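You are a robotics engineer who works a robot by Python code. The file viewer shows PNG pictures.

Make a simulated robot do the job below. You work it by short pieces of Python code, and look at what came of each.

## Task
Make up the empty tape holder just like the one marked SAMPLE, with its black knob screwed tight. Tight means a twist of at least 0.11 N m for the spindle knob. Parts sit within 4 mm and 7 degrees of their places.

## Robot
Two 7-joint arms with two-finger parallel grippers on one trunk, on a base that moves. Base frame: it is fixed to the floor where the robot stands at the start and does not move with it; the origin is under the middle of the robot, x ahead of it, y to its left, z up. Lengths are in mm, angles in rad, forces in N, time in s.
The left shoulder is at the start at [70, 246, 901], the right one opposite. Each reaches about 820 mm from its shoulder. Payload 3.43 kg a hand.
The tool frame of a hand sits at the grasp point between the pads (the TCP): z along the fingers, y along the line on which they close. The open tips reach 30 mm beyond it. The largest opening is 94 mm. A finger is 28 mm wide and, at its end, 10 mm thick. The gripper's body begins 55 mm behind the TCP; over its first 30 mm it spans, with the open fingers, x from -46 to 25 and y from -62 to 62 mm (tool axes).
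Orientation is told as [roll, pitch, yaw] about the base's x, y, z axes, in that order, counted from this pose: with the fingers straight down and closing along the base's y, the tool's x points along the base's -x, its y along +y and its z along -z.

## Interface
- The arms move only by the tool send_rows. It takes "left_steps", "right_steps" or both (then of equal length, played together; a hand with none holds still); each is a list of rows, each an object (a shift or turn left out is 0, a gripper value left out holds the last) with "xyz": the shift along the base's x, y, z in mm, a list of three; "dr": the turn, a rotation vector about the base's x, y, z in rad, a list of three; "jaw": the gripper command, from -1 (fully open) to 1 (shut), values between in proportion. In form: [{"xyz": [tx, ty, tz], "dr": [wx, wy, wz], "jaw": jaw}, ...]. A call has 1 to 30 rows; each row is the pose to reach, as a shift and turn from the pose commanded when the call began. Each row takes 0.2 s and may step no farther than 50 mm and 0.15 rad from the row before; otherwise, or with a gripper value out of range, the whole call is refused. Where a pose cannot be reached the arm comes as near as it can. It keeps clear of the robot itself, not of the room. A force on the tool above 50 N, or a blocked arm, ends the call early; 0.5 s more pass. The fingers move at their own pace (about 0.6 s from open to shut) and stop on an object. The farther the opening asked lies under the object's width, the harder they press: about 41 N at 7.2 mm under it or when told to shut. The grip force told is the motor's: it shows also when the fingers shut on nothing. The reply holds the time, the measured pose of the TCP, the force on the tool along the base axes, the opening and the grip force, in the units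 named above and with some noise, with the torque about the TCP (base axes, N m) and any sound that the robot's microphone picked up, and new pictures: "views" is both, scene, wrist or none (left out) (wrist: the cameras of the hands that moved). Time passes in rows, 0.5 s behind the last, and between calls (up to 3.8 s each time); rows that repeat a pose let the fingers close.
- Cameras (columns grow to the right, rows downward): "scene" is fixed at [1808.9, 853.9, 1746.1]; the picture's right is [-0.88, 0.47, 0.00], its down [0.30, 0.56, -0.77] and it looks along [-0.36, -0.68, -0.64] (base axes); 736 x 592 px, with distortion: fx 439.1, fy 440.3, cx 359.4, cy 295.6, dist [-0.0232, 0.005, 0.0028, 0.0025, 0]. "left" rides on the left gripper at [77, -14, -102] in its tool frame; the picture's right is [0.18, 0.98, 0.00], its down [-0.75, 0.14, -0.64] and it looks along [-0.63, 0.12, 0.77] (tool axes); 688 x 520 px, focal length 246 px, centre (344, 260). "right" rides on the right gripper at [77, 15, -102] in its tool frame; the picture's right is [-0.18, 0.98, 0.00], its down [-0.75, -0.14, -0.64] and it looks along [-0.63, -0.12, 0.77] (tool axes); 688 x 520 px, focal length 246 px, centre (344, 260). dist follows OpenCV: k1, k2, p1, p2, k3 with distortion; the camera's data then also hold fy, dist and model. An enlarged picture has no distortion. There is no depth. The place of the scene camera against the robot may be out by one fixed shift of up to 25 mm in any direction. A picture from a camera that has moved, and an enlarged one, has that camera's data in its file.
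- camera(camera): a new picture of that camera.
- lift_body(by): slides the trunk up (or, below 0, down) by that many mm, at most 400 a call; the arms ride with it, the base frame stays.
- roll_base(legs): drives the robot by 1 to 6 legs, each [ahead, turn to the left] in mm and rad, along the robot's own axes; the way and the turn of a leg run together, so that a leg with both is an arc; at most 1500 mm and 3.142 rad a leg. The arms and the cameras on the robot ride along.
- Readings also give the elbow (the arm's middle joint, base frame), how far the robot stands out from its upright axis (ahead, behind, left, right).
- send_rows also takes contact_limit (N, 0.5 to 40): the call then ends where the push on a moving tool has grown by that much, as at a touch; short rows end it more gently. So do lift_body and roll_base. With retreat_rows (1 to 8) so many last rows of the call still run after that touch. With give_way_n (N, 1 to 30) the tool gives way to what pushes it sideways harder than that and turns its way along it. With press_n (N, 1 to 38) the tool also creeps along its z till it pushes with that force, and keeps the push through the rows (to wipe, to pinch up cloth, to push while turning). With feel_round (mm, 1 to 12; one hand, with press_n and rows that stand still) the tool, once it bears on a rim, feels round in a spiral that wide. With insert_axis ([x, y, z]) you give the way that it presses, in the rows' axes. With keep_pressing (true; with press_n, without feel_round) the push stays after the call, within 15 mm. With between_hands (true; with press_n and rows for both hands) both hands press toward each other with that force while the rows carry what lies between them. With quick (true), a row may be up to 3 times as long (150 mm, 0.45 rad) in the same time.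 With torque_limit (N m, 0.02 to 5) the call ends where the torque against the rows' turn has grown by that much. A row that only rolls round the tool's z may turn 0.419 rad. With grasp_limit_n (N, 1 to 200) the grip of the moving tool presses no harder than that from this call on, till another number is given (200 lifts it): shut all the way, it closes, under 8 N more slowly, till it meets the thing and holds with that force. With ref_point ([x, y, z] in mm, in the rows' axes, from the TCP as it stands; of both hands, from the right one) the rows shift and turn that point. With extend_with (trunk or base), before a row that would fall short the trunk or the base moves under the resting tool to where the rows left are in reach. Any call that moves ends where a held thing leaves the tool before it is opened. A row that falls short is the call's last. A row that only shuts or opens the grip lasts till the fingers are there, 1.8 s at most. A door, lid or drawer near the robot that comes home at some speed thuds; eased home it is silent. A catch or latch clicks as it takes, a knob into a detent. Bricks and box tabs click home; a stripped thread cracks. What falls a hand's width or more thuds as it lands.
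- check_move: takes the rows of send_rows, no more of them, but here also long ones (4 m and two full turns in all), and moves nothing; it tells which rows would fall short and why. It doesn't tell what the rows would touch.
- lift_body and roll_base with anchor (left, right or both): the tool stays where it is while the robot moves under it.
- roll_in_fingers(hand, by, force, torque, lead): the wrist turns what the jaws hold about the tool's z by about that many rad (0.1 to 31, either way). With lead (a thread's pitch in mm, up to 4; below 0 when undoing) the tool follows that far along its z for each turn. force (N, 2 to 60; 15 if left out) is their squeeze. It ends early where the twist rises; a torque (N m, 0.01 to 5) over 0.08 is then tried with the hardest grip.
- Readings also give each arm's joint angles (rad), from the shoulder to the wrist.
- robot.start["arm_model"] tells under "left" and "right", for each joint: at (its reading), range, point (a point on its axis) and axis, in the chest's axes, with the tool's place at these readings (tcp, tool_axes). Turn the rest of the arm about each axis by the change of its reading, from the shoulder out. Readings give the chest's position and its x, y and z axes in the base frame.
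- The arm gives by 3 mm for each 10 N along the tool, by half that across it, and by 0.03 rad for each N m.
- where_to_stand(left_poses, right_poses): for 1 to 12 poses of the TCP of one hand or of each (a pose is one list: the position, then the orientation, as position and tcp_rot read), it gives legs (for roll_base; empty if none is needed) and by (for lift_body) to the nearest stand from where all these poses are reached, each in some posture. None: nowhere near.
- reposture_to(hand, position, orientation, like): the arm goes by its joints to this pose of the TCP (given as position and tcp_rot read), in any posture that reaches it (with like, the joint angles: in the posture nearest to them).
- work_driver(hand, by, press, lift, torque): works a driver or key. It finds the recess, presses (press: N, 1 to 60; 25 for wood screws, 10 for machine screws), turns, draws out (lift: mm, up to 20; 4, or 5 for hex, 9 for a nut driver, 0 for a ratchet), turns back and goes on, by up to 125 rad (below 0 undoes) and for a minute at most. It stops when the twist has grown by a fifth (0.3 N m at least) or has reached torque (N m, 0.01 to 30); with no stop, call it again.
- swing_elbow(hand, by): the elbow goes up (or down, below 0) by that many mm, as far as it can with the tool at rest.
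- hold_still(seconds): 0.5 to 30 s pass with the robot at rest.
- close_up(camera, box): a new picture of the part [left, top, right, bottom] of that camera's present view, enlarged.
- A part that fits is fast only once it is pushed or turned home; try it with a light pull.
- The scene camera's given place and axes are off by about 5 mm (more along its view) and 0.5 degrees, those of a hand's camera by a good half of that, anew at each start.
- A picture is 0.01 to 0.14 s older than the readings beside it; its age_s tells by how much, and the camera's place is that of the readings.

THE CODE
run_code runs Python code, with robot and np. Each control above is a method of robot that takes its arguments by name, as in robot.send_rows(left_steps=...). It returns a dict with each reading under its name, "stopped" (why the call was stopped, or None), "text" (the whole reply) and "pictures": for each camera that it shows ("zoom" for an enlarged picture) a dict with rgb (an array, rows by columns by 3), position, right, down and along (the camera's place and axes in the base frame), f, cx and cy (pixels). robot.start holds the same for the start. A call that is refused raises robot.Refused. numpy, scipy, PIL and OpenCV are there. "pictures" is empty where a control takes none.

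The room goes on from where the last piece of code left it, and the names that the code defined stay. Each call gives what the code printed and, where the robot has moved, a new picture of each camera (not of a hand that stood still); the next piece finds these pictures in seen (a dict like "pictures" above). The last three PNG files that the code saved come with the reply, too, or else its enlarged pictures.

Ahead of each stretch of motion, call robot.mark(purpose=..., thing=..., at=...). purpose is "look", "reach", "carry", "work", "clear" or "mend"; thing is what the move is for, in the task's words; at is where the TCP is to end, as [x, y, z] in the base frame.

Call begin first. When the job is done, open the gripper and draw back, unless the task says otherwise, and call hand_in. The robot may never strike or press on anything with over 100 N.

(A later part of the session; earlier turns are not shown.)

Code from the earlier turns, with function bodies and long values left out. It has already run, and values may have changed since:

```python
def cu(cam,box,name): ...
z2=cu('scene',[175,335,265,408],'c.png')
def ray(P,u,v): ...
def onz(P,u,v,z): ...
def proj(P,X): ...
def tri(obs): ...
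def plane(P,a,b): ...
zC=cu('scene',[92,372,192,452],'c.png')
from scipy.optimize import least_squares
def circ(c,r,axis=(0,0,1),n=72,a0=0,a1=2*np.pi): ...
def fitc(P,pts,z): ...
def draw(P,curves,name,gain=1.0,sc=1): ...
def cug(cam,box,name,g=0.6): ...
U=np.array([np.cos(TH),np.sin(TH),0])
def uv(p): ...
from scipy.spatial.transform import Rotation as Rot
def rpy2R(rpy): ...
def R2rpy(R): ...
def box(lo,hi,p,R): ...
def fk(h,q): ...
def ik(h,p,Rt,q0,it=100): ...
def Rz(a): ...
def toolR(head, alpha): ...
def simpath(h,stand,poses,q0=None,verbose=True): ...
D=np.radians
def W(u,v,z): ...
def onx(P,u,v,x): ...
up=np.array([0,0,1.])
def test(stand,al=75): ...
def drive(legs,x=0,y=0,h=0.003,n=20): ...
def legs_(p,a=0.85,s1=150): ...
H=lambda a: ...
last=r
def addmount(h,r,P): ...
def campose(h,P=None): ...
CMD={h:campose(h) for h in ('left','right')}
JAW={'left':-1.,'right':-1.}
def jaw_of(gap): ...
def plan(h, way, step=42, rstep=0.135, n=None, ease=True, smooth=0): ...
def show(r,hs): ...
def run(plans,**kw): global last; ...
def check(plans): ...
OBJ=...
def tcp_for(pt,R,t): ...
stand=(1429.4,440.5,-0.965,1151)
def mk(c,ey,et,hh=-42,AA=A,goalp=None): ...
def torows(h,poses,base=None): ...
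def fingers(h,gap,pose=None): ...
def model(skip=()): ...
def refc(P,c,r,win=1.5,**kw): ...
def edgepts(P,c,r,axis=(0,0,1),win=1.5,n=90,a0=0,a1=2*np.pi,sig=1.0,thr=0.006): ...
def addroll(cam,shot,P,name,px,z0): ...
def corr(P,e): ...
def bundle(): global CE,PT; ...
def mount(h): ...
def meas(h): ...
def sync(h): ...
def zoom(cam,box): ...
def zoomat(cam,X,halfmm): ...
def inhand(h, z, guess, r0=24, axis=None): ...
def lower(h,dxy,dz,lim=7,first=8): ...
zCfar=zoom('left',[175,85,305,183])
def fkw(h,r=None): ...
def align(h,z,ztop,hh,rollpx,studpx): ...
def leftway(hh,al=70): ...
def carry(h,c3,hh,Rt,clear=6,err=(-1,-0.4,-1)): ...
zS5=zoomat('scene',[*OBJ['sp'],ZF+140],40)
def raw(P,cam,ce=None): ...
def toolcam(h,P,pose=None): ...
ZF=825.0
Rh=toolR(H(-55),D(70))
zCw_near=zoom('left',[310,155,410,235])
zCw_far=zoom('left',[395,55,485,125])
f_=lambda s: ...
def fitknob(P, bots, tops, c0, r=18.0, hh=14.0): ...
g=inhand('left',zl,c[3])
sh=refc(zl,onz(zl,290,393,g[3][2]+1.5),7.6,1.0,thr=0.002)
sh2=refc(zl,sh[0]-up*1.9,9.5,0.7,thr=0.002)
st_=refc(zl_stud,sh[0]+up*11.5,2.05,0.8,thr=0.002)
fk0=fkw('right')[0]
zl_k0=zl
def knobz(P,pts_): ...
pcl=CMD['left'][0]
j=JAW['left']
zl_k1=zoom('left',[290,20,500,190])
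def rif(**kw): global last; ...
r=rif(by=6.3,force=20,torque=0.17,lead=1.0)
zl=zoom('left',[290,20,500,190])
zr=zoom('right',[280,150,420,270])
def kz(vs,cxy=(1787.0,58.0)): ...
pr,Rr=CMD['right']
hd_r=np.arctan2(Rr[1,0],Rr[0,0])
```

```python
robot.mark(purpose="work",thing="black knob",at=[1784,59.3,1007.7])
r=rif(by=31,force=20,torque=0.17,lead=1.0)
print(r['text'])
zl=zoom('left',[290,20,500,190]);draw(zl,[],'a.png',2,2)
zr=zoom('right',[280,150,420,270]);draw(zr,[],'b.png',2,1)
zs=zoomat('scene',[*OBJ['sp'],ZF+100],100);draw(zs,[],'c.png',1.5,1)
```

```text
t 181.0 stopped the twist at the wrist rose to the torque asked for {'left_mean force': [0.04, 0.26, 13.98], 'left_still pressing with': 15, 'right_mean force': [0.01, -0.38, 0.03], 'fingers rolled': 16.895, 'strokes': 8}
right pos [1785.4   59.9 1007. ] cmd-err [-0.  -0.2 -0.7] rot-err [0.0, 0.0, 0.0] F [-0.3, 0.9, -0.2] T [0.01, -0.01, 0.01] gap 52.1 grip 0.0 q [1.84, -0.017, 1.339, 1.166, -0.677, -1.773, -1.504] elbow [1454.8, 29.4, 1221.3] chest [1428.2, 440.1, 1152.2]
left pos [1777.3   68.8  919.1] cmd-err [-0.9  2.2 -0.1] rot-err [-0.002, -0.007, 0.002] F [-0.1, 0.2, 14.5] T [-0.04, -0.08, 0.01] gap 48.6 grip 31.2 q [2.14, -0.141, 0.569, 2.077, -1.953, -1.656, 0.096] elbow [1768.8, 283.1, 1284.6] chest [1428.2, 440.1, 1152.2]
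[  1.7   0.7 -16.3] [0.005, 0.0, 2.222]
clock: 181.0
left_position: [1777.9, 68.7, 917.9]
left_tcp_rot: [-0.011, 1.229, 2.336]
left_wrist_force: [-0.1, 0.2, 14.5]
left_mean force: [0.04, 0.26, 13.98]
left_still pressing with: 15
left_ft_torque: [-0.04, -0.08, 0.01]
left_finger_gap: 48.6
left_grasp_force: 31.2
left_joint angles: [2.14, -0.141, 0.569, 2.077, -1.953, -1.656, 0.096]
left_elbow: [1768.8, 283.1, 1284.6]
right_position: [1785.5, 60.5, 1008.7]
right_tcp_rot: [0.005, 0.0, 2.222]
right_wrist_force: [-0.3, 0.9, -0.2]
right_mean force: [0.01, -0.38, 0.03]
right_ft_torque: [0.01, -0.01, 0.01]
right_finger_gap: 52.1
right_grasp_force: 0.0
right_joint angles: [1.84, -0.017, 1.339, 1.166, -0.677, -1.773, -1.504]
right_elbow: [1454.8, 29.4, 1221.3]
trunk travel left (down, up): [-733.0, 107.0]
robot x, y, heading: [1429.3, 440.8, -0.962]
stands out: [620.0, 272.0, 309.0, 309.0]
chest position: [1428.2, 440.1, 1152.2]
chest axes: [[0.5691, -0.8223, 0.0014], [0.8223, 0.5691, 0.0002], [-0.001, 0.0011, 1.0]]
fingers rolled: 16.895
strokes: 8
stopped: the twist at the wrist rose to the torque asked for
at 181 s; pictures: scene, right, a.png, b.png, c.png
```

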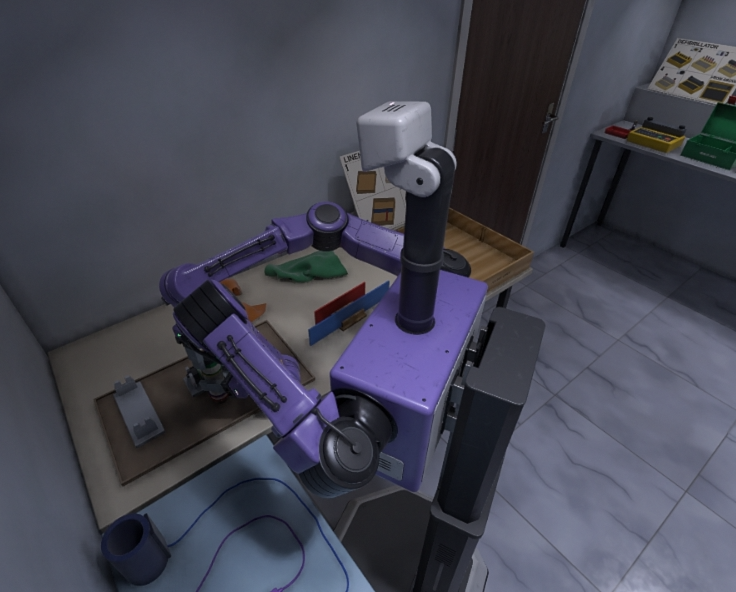

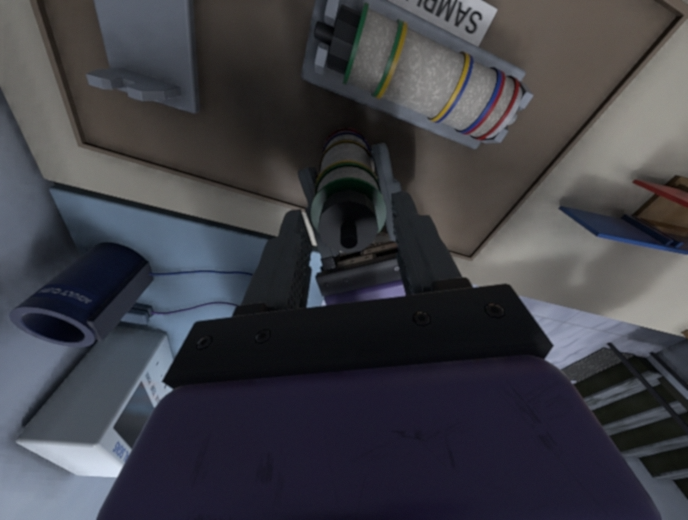

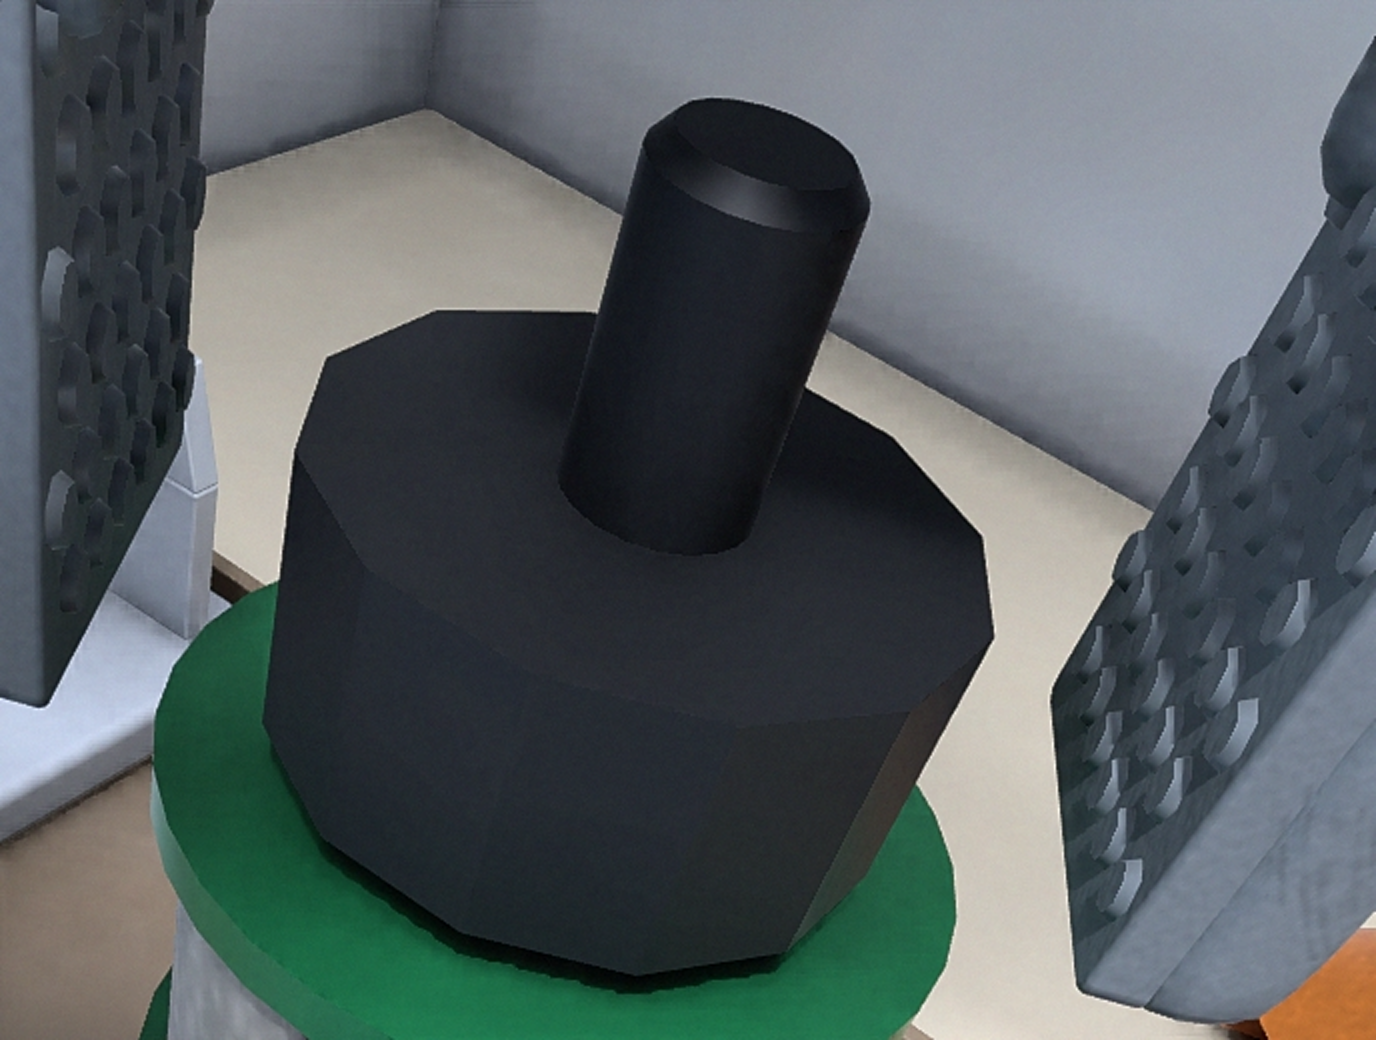

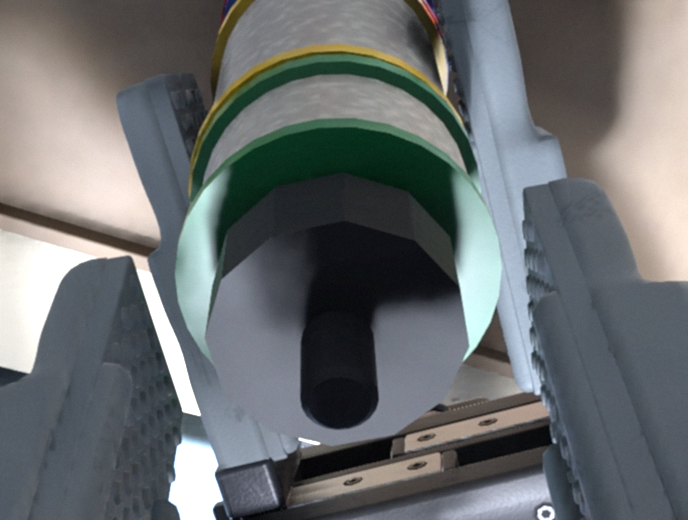

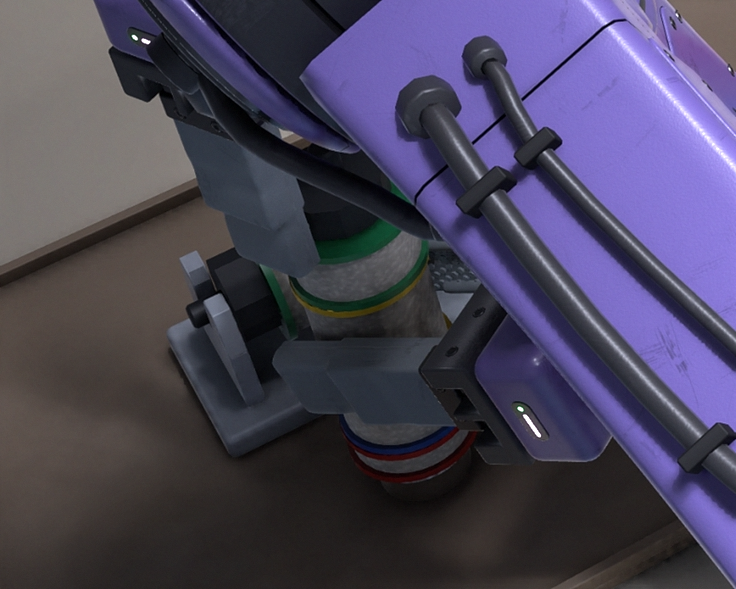

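```python
vs=[(0,0,263,722),(1,0,322,838),(2,0,462,932),(3,0,641,975),(4,0,788,953),(5,0,868,874),(0,1,296,452),(-1,1,327,357),(-2,1,437,310),(4,1,908,712),(5,1,994,637),(6,1,982,536),(7,1,891,436)]
print(kz([(i,t,u/2,v/2) for i,t,u,v in vs]))
Q=dict(zl_k0);Q['rgb']=zl['rgb']
print('green now',refc(Q,g[3],24,1.0),'before',refc(zl_k0,g[3],24,1.0))
print('pin top',[onz(Q,382.5,72,z_) for z_ in (999,1000,1001)])
# sample gap between knob and green for comparison
zsm=zoom('right',[295,0,415,100]);draw(zsm,[],'a.png',2.2,1)
print(last.get('sound'),[k for k in last if 'sound' in k])
```

```text
([974.56, 7.24, 1787.78, 58.24], np.float64(4.7))
green now (array([1788.1,   57.4,  971.3]), np.float64(24.338345832124414), 43) before (array([1787.2,   58.4,  971.3]), np.float64(24.008815594843693), 42)
pin top [array([1794.4,   48.4,  999. ]), array([1792.6,   51.2, 1000. ]), array([1790.7,   54. , 1001. ])]
None []
at 181 s; pictures: a.png
```

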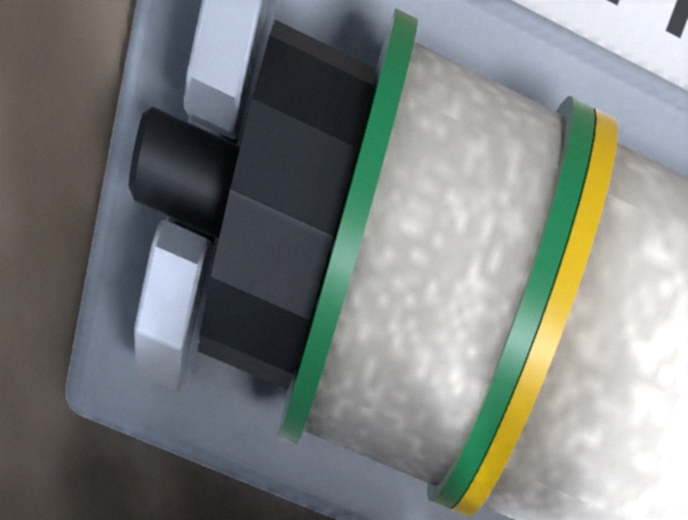

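```python
gS=refc(zS5,onz(zS5,362,265,970),24,1.5);print('green',np.round(gS[0],2).tolist(),gS[1:])
hS=refc(zS5,gS[0],11.1,0.6,thr=0.002);print('green hole',np.round(hS[0],2).tolist(),hS[1:])
cS=refc(zS5,onz(zS5,363,264,970),9.5,0.7);print('chamfer',np.round(cS[0],2).tolist(),cS[1:])
print('stud',onz(zS5,344,206,983.5))
o=zl_k0['position']
for nm,X in (('chamfer',sh2[0]),('shoulder',sh[0]),('stud',st_[0])):
    d=X-o
    for xx in (1787.2+cS[0][0]-gS[0][0],): print(nm,np.round(o+d*(xx-o[0])/d[0],2).tolist())
def kfit(r):
    def mdl(x,i,t):
        Rt_=Rot.from_rotvec([x[5],x[6],0]).as_matrix()
        return x[:3]+Rt_@[r*np.cos(x[3]+i*np.pi/6),r*np.sin(x[3]+i*np.pi/6),x[4]*t]
    f=least_squares(lambda x:np.concatenate([proj(zl,mdl(x,i,t))-[u/2,v/2] for i,t,u,v in vs]),[1787,58,974,0.96,14,0,0]);return np.round(f.x,3).tolist(),round(np.abs(f.fun).max(),1)
print(kfit(18.0));print(kfit(17.8))
gn=inhand('left',zl,[1787,59,971]);print(gn)
Z2=corr(z2,CE['scene'])
draw(zS5,[circ(gS[0],gS[1]),circ(cS[0],cS[1]),circ(cS[0]+up*1.9,7.6)],'a.png',1.5,2)
```

```text
green [1785.54, 58.28, 970.0] (np.float64(23.87391268009829), 70)
green hole [1785.55, 58.19, 970.0] (np.float64(10.991475137378558), 78)
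chamfer [1785.01, 58.37, 970.0] (np.float64(9.523274998132072), 86)
stud [1784.9   59.   983.5]
chamfer [1786.68, 58.35, 971.2]
shoulder [1786.68, 58.37, 973.24]
stud [1786.68, 58.22, 984.15]
([1785.713, 59.511, 973.955, 0.956, 13.946, -0.002, -0.004], np.float64(1.5))
([1785.214, 60.267, 974.526, 0.956, 13.791, -0.002, -0.004], np.float64(1.5))
(array([1785.8,   59.1,  971. ]), np.float64(24.22363416582288), 42, array([1785.3,   59.7,  971.5]))
at 181 s; pictures: a.png
```

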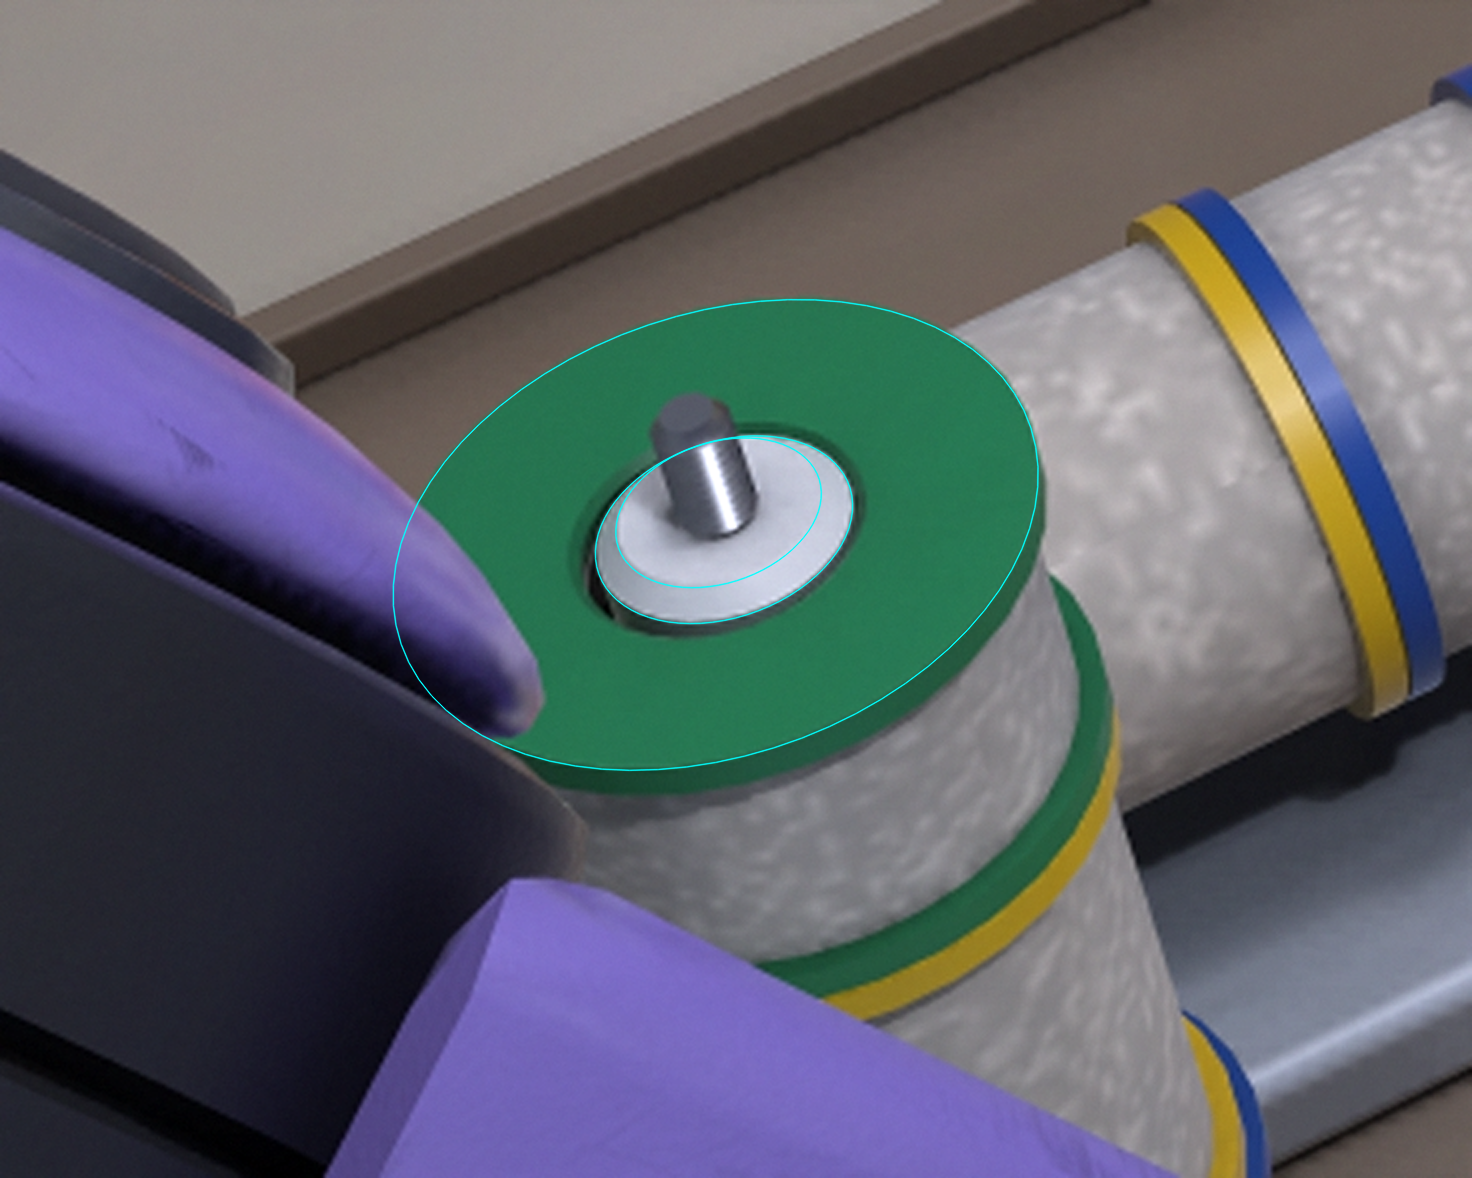

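```python
# key: (end +1 near/-1 far, face 0 inner/1 outer, side +1 (+u)/-1, 0 slot/1 outside)
CO=[(zCw_near,[((1,1,1,1),239,87),((1,0,1,1),267,54),((1,0,1,0),320,98),((1,1,1,0),291,130),((1,1,-1,0),391,207),((1,0,-1,0),416,177),((1,0,-1,1),472,222),((1,1,-1,1),444,253)]),
(zCw_far,[((-1,0,1,1),334,62),((-1,1,1,1),360,32),((-1,1,1,0),413,73),((-1,0,1,0),388,101),((-1,0,-1,0),485,180),((-1,1,-1,0),508,154),((-1,1,-1,1),561,194),((-1,0,-1,1),537,222)]),
(corr(raw(zCfar,'left'),CE['left']),[((-1,1,1,1),88.5,135),((-1,0,1,1),70.5,194),((-1,1,1,0),170.5,177.5),((-1,0,1,0),153,230),((-1,1,-1,0),318.5,244),((-1,0,-1,0),299,301),((-1,1,-1,1),396,278),((-1,0,-1,1),377,335)]),
(corr(zC,CE['scene']),[((1,0,1,1),305,381),((1,0,1,0),333,369),((1,1,1,0),342,383),((1,1,1,1),313,396),((1,0,-1,0),388,338),((1,0,-1,1),415,326),((1,1,-1,1),425,339),((1,1,-1,0),398,352),((-1,1,1,1),166,73),((-1,1,1,0),192,64),((-1,0,1,0),200,76),((-1,0,1,1),173,87),((-1,1,-1,0),241,38),((-1,1,-1,1),268,28),((-1,0,-1,1),276,40),((-1,0,-1,0),249,51)])]
def cpt(x,k):
    a=np.array([np.cos(x[3]),np.sin(x[3]),0]);s=np.array([a[1],-a[0],0])
    return x[:3]+a*k[0]*(x[4]/2+k[1]*x[5])+s*k[2]*(x[7] if k[3] else x[6])
def cres(x):
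    out=[]
    for P,l in CO:
        for k,u,v in l:
            o,d=ray(P,u,v);w=cpt(x,k)-o;out+=list(w-d*(w@d))
    return np.array(out)
f=least_squares(cres,[1983,4,876,D(100.4),151,7,8.5,17.5]);CR=f.x;print(np.round(CR,2).tolist(),np.degrees(CR[3]),np.abs(f.fun).max())
ca=np.array([np.cos(CR[3]),np.sin(CR[3]),0]);cs=np.array([ca[1],-ca[0],0])
def onplane(P,u,v,p0,n): o,d=ray(P,u,v);return o+d*((p0-o)@n)/(d@n)
def incr(X): w=X-CR[:3];return np.array([w@ca,w@cs,w[2]])
print([incr(onplane(zCw_near,u,v,CR[:3]+ca*(CR[4]/2+CR[5]),ca)) for u,v in [(287,203),(347,252),(170,212),(398,395)]])
print([incr(onplane(zCw_far,u,v,CR[:3]-ca*(CR[4]/2),ca)) for u,v in [(333,229),(394,280),(157,313),(381,496)]])
print('base ends',incr(onz(zCw_near,70,236,ZF+8)),incr(onz(zCw_far,163,209,ZF+8)))
def camat(h,p,R):
    t,Rm=mount(h);M=R@Rm;return dict(position=p+R@t,right=M[:,0],down=M[:,1],along=M[:,2],f=246,cx=344,cy=260)
Rrest=toolR(D(-60),D(15));prest=np.array([1660,-70,1085.])
print(proj(camat('right',prest,Rrest),[CR[:3]+ca*90,CR[:3]-ca*90,CR[:3]-ca*90+up*40]),incr(camat('right',prest,Rrest)['position']))
```

```text
[1980.38, 8.3, 885.78, 1.74, 149.55, 6.69, 8.49, 17.4] 99.9432846296737 1.4387171931722662
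[array([ 81.5,   6.1, -16.5]), array([ 81.5,  -5. , -16.5]), array([ 81.5,  24.1, -44.8]), array([ 81.5, -23. , -44.1])]
[array([-74.8,   6.7, -18.2]), array([-74.8,  -4.8, -18.3]), array([-74.8,  24. , -47. ]), array([-74.8, -22.4, -46.9])]
base ends [ 92.4  35.5 -52.8] [-97.9  36.  -52.8]
[[107.  226.1]
 [ 67.5  70.4]
 [ 22.6  59. ]] [ -72.2 -326.1  317.4]
at 181 s; pictures: none, as the robot has not moved
```

```python
pr,Rr=CMD['right']
pl=plan('right',[(pr+up*48,Rr),(prest,Rrest)],step=26,smooth=1)
check({'right':pl})
robot.mark(purpose="clear",thing="black knob",at=prest.tolist())
r=run({'right':pl})
zRn=zoom('right',[60,180,180,275]);draw(zRn,[],'a.png',2,1)
zRf=zoom('right',[25,25,145,120]);draw(zRf,[],'b.png',2,1)
zLc=zoom('left',[135,50,335,205]);draw(zLc,[],'c.png',2,2)
```

```text
every row is in reach
t 183.6 stopped None {'left_still pressing with': 15, "right joints allow a turn about the tool's z of": [5.585, -2.094]}
right pos [1658.4  -70.4 1085.5] cmd-err [-1.6 -0.4  0.5] rot-err [0.001, -0.001, 0.004] F [-0.2, 0.0, 0.2] T [-0.01, 0.01, -0.02] gap 52.1 grip 0.0 q [2.018, 0.543, 1.34, 1.627, -0.888, -1.744, -1.475] elbow [1299.5, -26.7, 1260.3] chest [1427.7, 441.5, 1153.2]
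at 184 s; pictures: scene, right, a.png, b.png, c.png
```

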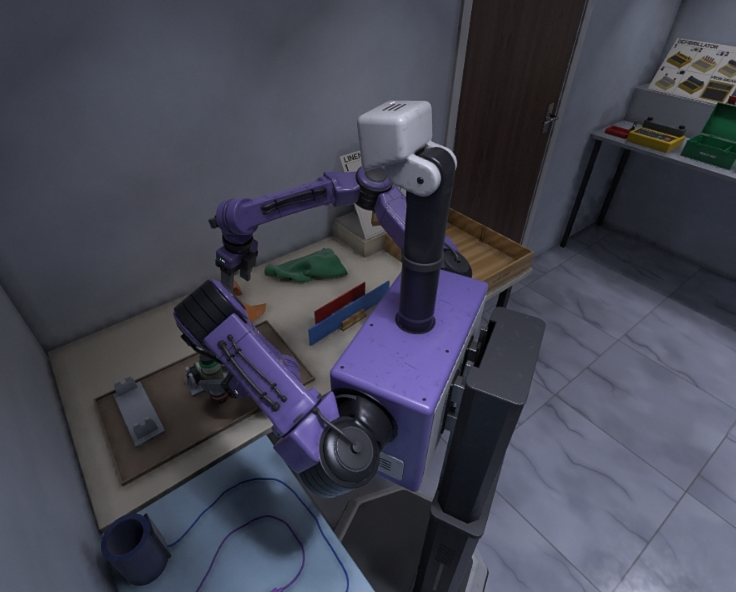

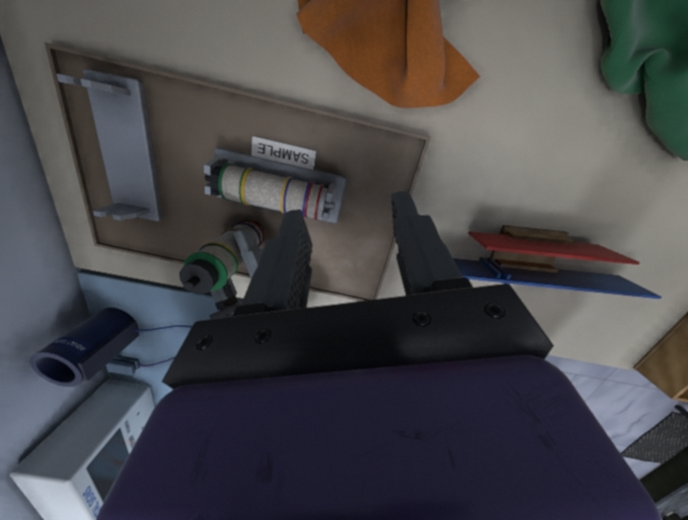

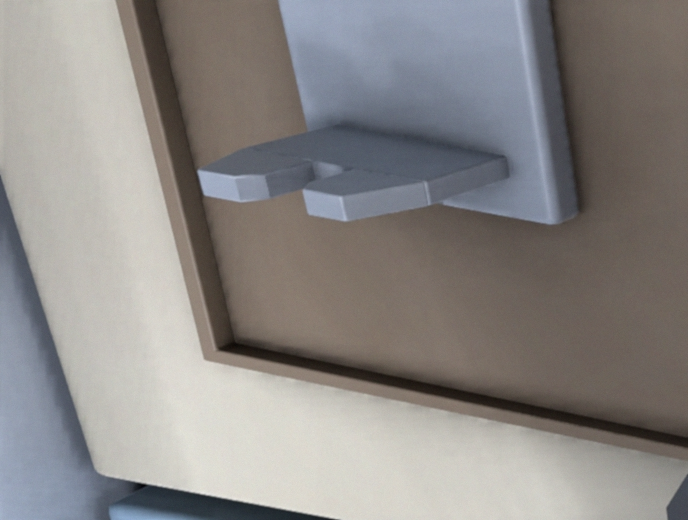

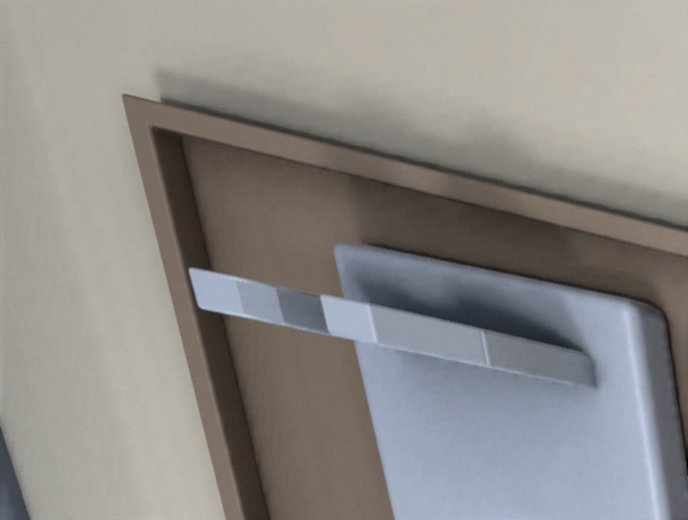

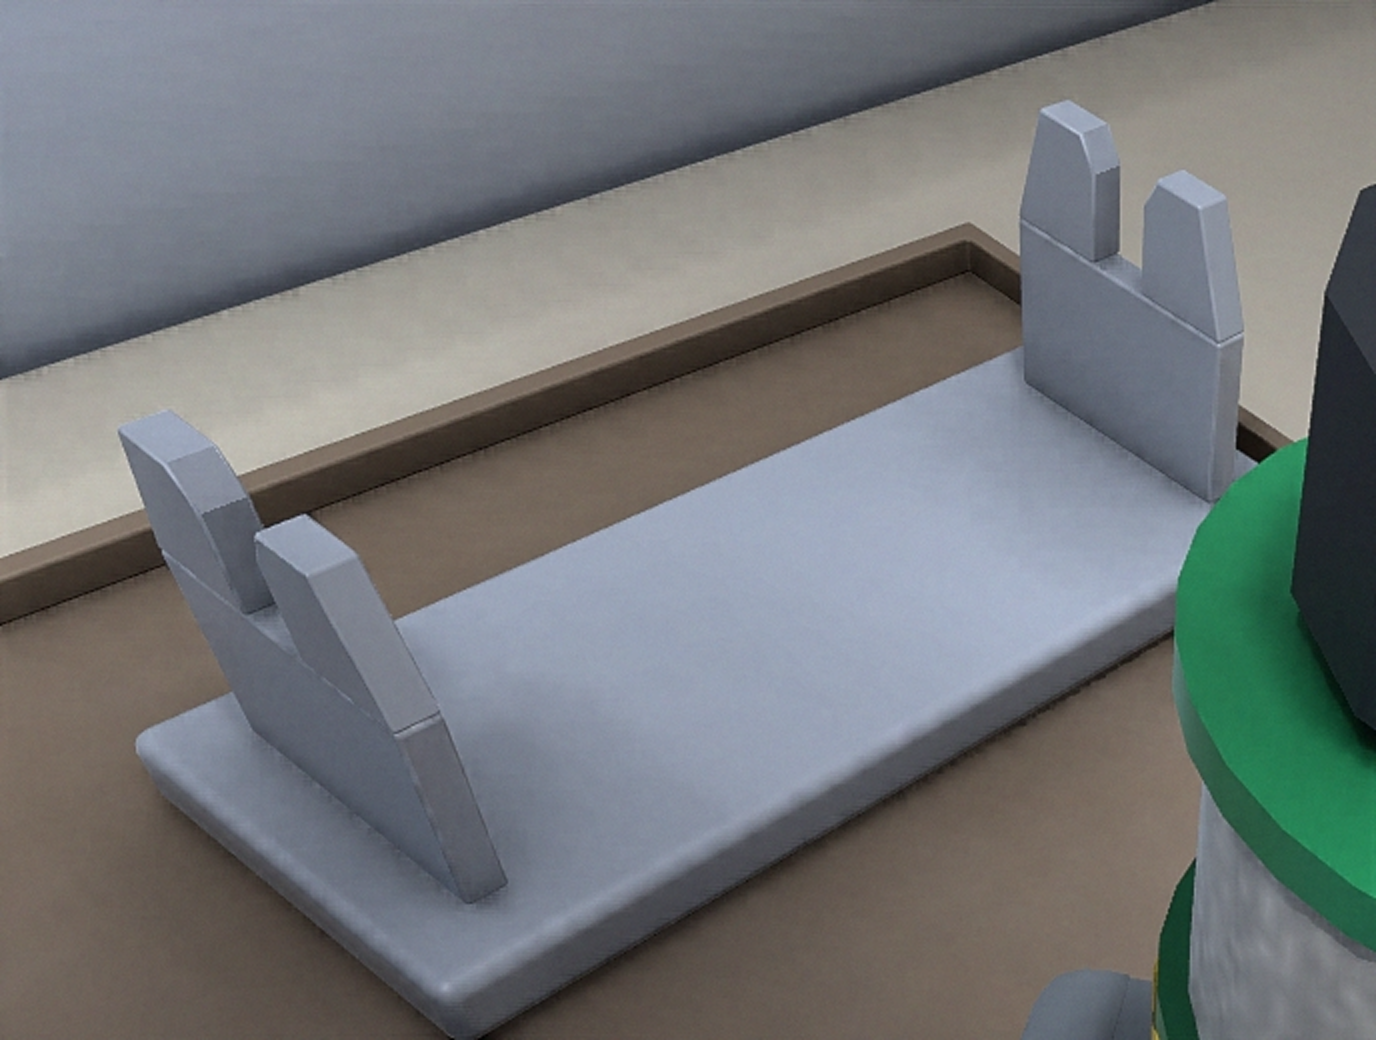

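```python
CO+=[(zRn,[((1,0,1,1),198,168),((1,1,1,1),205,196),((1,0,1,0),235,176),((1,1,1,0),241,202),((1,0,-1,0),303,189),((1,1,-1,0),308,214),((1,0,-1,1),342,196),((1,1,-1,1),347,221)]),
(zRf,[((-1,1,1,1),189,267),((-1,0,1,1),199,308),((-1,1,1,0),236,278),((-1,0,1,0),245,317),((-1,1,-1,0),321,294),((-1,0,-1,0),329,334),((-1,1,-1,1),369,304),((-1,0,-1,1),377,344)]),
(zLc,[(k,u/2,v/2) for k,u,v in [((1,1,1,1),118,430),((1,0,1,1),167,409),((1,1,1,0),166,464),((1,0,1,0),214,445),((1,1,-1,0),257,533),((1,0,-1,0),305,514),((1,1,-1,1),307,574),((1,0,-1,1),356,555),((-1,0,1,1),1040,108),((-1,1,1,1),1066,99),((-1,0,1,0),1080,134),((-1,1,1,0),1106,123),((-1,0,-1,0),1159,180),((-1,1,-1,0),1185,170),((-1,0,-1,1),1201,207),((-1,1,-1,1),1226,197)]])]
def cres2(x):
    out=[]
    for n,(P,l) in enumerate(CO):
        sft=x[8+3*n:11+3*n]
        for k,u,v in l:
            o,d=ray(P,u,v);w=cpt(x,k)+sft-o;out+=list((w-d*(w@d))/0.3)
        out+=list(sft/1.5)
    return np.array(out)
f=least_squares(cres2,np.r_[CR,np.zeros(3*len(CO))]);CR=f.x[:8];print(np.round(CR,2).tolist(),np.degrees(CR[3]),np.abs(f.fun).max());print(f.x[8:].reshape(-1,3))
ca=np.array([np.cos(CR[3]),np.sin(CR[3]),0]);cs=np.array([ca[1],-ca[0],0]);sf=f.x[-3:]
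print([incr(onplane(zLc,u/2,v/2,CR[:3]+sf+ca*(CR[4]/2+CR[5]),ca)-sf) for u,v in [(246,612),(303,660),(467,905)]])
print([incr(onplane(zLc,u/2,v/2,CR[:3]+sf-ca*(CR[4]/2),ca)-sf) for u,v in [(1095,261),(1142,292),(1211,503)]])
print('base corner',incr(onz(zLc,232,521,ZF+sf[2])-sf), 'far',incr(onz(zRf,640,296,ZF+10)),'near',incr(onz(zRn,562,224,ZF+10)),incr(onz(zRn,506,157,ZF+10)),incr(onz(zRf,596,388,ZF+10)))
pl_,Rl_=campose('left');kx=kfit(18.0)[0];print(pl_,kx)
zl_ax=zoom('left',[290,20,500,190])
```

```text
[1980.11, 7.81, 885.59, 1.74, 149.98, 6.63, 8.52, 17.55] 99.94069953089785 2.901163835898236
[[ 1.1  0.3  0.5]
 [ 1.2  0.4 -0.2]
 [-0.2  0.6  0.9]
 [-0.3 -0.2 -0.6]
 [-1.  -1.2 -0.5]
 [-1.3 -0.8 -0.3]
 [ 0.6  0.8  0.2]]
[array([ 81.6,   5.1, -17.7]), array([ 81.6,  -5.9, -18.3]), array([ 81.6, -23.4, -47.5])]
[array([-75. ,   5.2, -18.1]), array([-75. ,  -5.9, -18.4]), array([-75. , -24.2, -47.2])]
base corner [ 92.9 -31.5 -60.6] far [-96.4 -36.8 -50.6] near [ 93.  -35.9 -50.6] [ 75.5 -22.4 -50.6] [-75.7 -22.6 -50.6]
[1777.3   68.5  919.1] [1785.713, 59.511, 973.955, 0.956, 13.946, -0.002, -0.004]
at 184 s; pictures: 355_zoom.png
```

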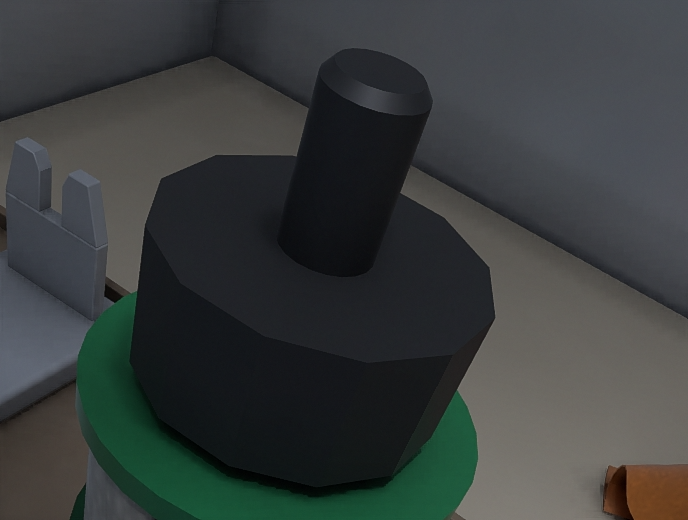

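```python
tc=Rl_.T@(np.array([1785.7,59.5,912.0])-pl_);print('centre in tool',tc)
ax_t=Rh.T@up
Rf=toolR(CR[3],D(-20));print(np.round(Rf@ax_t-ca,3).tolist())
cen_pre=np.r_[CR[:2],913.0];p_pre=tcp_for(cen_pre,Rf,tc)-[0.5,1.3,0.5]
pc=CMD['left'][0]
def turnway(p1):
    w=Rot.from_matrix(Rf@Rh.T).as_rotvec();way=[]
    for s in np.linspace(0,1,11)[1:]:
        c1=p1+up*45;c2=p_pre+up*75
        p=(1-s)**3*p1+3*s*(1-s)**2*(c1+(p_pre-p1)*[0.25,0.25,0])+3*s*s*(1-s)*c2+s**3*p_pre
        way.append((p,Rot.from_rotvec(w*min(1,s/0.9)).as_matrix()@Rh))
    return way
way=turnway(pc+up*34)
for p_,R_ in way:
    c_=p_+R_@tc;a_=R_@ax_t;lo=c_-a_*88;hi=c_+a_*88
    print(np.round(np.r_[uv(lo),lo[2]-ZF]),np.round(np.r_[uv(hi),hi[2]-ZF]),round((c_-a_*68)[2]-24*np.sqrt(1-a_[2]**2)-ZF))
simpath('left',stand,[(str(i),*w) for i,w in enumerate(way)][1::2],last['left_joint angles'])
check({'left':plan('left',[(pc+up*34,Rh)]+way+[(p_pre-up*41,Rf)])})
robot.mark(purpose="carry",thing="spindle with the tape rolls",at=(p_pre-up*41).tolist())
j=JAW['left']
r=run({'left':[(pc+up*z_,Rh,j) for z_ in (3,7,11,15,20,25,30,34)]},contact_limit=30)
print(r['text'])
zs=zoomat('scene',[*OBJ['sp'],ZF+70],75);draw(zs,[],'a.png',1.8,1)
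zl=zoom('left',[290,20,500,190]);draw(zl,[],'b.png',2,1)
```

```text
centre in tool [-2.6  0.3 14. ]
[-0.0, 0.0, 0.0]
[1773. -242.   47.] [1807. -227.  218.] 61
[1779. -261.   61.] [1843. -224.  221.] 69
[1792. -284.   76.] [1877. -221.  217.] 77
[1811. -308.   90.] [1907. -218.  207.] 85
[1836. -333.  103.] [1931. -215.  192.] 92
[1864. -355.  112.] [1948. -213.  174.] 97
[1895. -374.  117.] [1957. -213.  153.] 98
[1925. -388.  116.] [1958. -215.  131.] 94
[1953. -395.  108.] [1950. -219.  108.] 84
[1957. -397.   88.] [1954. -221.   88.] 64
left 1 err 0.0 0.000 [2.25, 0.09, 0.71, 2.0, -1.68, -1.52, 0.15] elbow [1813.6  329.9 1315.8] ext 388
left 3 err 0.1 0.000 [2.21, 0.26, 0.76, 1.81, -1.46, -1.39, 0.23] elbow [1853.3  355.4 1304.4] ext 434
left 5 err 0.1 0.000 [2.12, 0.4, 0.82, 1.57, -1.23, -1.27, 0.29] elbow [1887.1  374.3 1277.8] ext 484
left 7 err 0.2 0.001 [1.99, 0.51, 0.89, 1.37, -1.02, -1.13, 0.38] elbow [1913.   388.6 1242.1] ext 522
left 9 err 0.1 0.000 [1.88, 0.56, 0.92, 1.28, -0.95, -1.0, 0.42] elbow [1924.3  392.4 1212.2] ext 537
every row is in reach
t 185.8 stopped None {"left joints allow a turn about the tool's z of": [1.222, -4.014]}
left pos [1778.8   67.8  947.8] cmd-err [ 0.6  1.2 -5.5] rot-err [0.004, 0.001, 0.003] F [-0.8, 0.0, -0.6] T [-0.01, 0.02, -0.01] gap 48.6 grip 31.2 q [2.234, -0.103, 0.607, 2.128, -1.929, -1.607, 0.033] elbow [1771.8, 300.6, 1313.3] chest [1430.4, 440.9, 1154.0]
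clock: 185.8
left_position: [1779.4, 67.4, 947.5]
left_tcp_rot: [-0.01, 1.219, 2.334]
left_wrist_force: [-0.8, 0.0, -0.6]
left_ft_torque: [-0.01, 0.02, -0.01]
left_finger_gap: 48.6
left_grasp_force: 31.2
left_joint angles: [2.234, -0.103, 0.607, 2.128, -1.929, -1.607, 0.033]
left_elbow: [1771.8, 300.6, 1313.3]
right_position: [1661.3, -70.4, 1085.0]
right_tcp_rot: [-0.001, 0.26, 2.095]
right_wrist_force: [0.3, 0.7, 0.4]
right_ft_torque: [0.0, 0.03, 0.04]
right_finger_gap: 52.1
right_grasp_force: 0.1
right_joint angles: [2.018, 0.543, 1.34, 1.627, -0.888, -1.744, -1.473]
right_elbow: [1300.0, -27.0, 1259.1]
left joints allow a turn about the tool's z of: [1.222, -4.014]
trunk travel left (down, up): [-733.0, 107.0]
robot x, y, heading: [1429.3, 440.8, -0.962]
stands out: [624.0, 272.0, 309.0, 443.0]
chest position: [1430.4, 440.9, 1154.0]
chest axes: [[0.569, -0.8223, -0.0003], [0.8223, 0.569, 0.0], [0.0002, -0.0003, 1.0]]
at 186 s; pictures: scene, left, a.png, b.png
```

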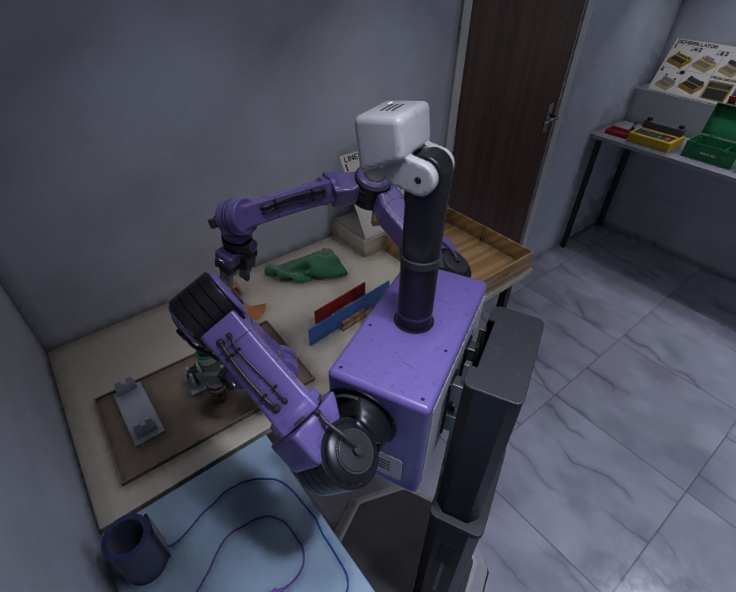

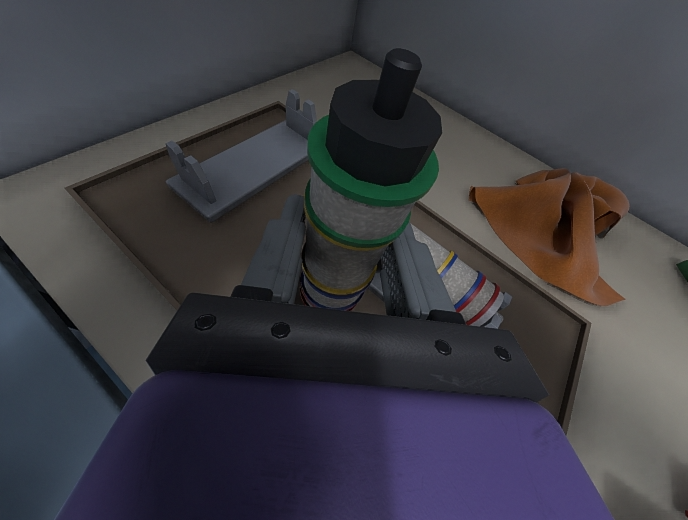

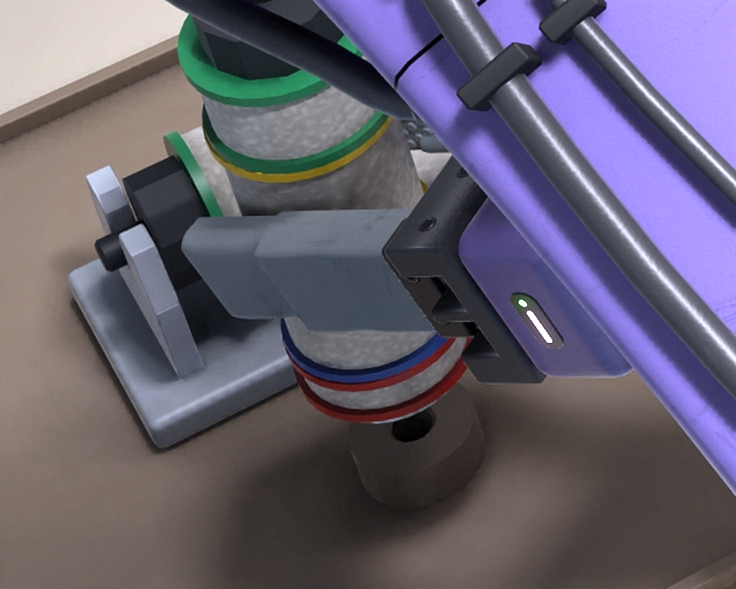

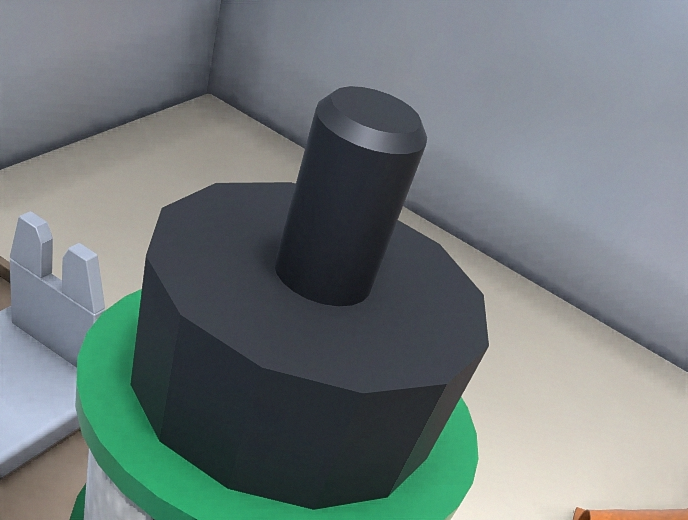

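```python
CMD['left']=(CMD['left'][0]-up*5.5,Rh)
p1=CMD['left'][0];w=Rot.from_matrix(Rf@Rh.T).as_rotvec();way=[]
for s in np.linspace(0,1,13)[1:]:
    c1=p1+up*85+U*65;c2=p_pre+up*95
    p=(1-s)**3*p1+3*s*(1-s)**2*c1+3*s*s*(1-s)*c2+s**3*p_pre
    way.append((p,Rot.from_rotvec(w*np.clip((s-0.08)/0.82,0,1)).as_matrix()@Rh))
pl=plan('left',way,step=20,rstep=0.135)
smp=np.array([W(u_,-305,ZF+47) for u_ in np.linspace(1660,1815,20)])
cl=[]
for p_,R_,_ in pl:
    c_=p_+R_@tc;a_=R_@ax_t;A_=c_+np.outer(np.linspace(-72,72,15),a_)
    cl.append(round(np.linalg.norm(A_[:,None]-smp[None],axis=2).min()-50))
print(len(pl),cl)
assert min(cl)>20
check({'left':pl})
r=run({'left':pl});print(fkw('left')[0]-CMD['left'][0])
zl=zoom('left',[260,20,500,230]);draw(zl,[],'a.png',2,2)
zr=zoom('right',[0,40,170,260]);draw(zr,[],'b.png',1.8,2)
zs=zoomat('scene',cen_pre-up*20,110);draw(zs,[],'c.png',1.8,1)
```

```text
24 [27, 27, 24, 23, 21, 20, 18, 19, 20, 24, 28, 35, 43, 52, 60, 70, 79, 88, 95, 100, 103, 102, 98, 96]
Traceback (most recent call last):
  File "code71", line 15, in <module>
    assert min(cl)>20
           ^^^^^^^^^^
AssertionError
at 186 s; pictures: none, as the robot has not moved
```

```python
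way=[]
for s in np.linspace(0,1,13)[1:]:
    c1=p1+up*105+U*75;c2=p_pre+up*95
    p=(1-s)**3*p1+3*s*(1-s)**2*c1+3*s*s*(1-s)*c2+s**3*p_pre
    way.append((p,Rot.from_rotvec(w*np.clip((s-0.08)/0.82,0,1)).as_matrix()@Rh))
pl=plan('left',way,step=20,rstep=0.135)
cl=[]
for p_,R_,_ in pl:
    c_=p_+R_@tc;a_=R_@ax_t;A_=c_+np.outer(np.linspace(-72,72,15),a_)
    cl.append(round(np.linalg.norm(A_[:,None]-smp[None],axis=2).min()-50))
print(len(pl),cl)
assert min(cl)>20
check({'left':pl})
robot.mark(purpose="carry",thing="spindle with the tape rolls",at=(p_pre-up*41).tolist())
r=run({'left':pl});print(fkw('left')[0]-CMD['left'][0])
zl=zoom('left',[260,20,500,230]);draw(zl,[],'a.png',2,2)
zr=zoom('right',[0,40,170,260]);draw(zr,[],'b.png',1.8,2)
zs=zoomat('scene',cen_pre-up*20,110);draw(zs,[],'c.png',1.8,1)
```

```text
24 [27, 28, 27, 26, 25, 25, 25, 26, 28, 32, 37, 43, 50, 58, 66, 74, 83, 91, 98, 102, 104, 102, 98, 96]
every row is in reach
t 191.1 stopped None {"left joints allow a turn about the tool's z of": [3.491, -3.665]}
left pos [1978.3   16.   926.6] cmd-err [0.2 2.4 1.8] rot-err [0.001, -0.003, -0.004] F [0.5, 1.2, -1.2] T [0.0, 0.0, -0.02] gap 48.6 grip 31.2 q [1.92, 0.539, 0.846, 1.29, -0.897, -0.958, 0.387] elbow [1920.5, 388.2, 1222.2] chest [1428.8, 440.3, 1151.5]
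[-0.3  1.  -0.6]
at 191 s; pictures: scene, left, a.png, b.png, c.png
```

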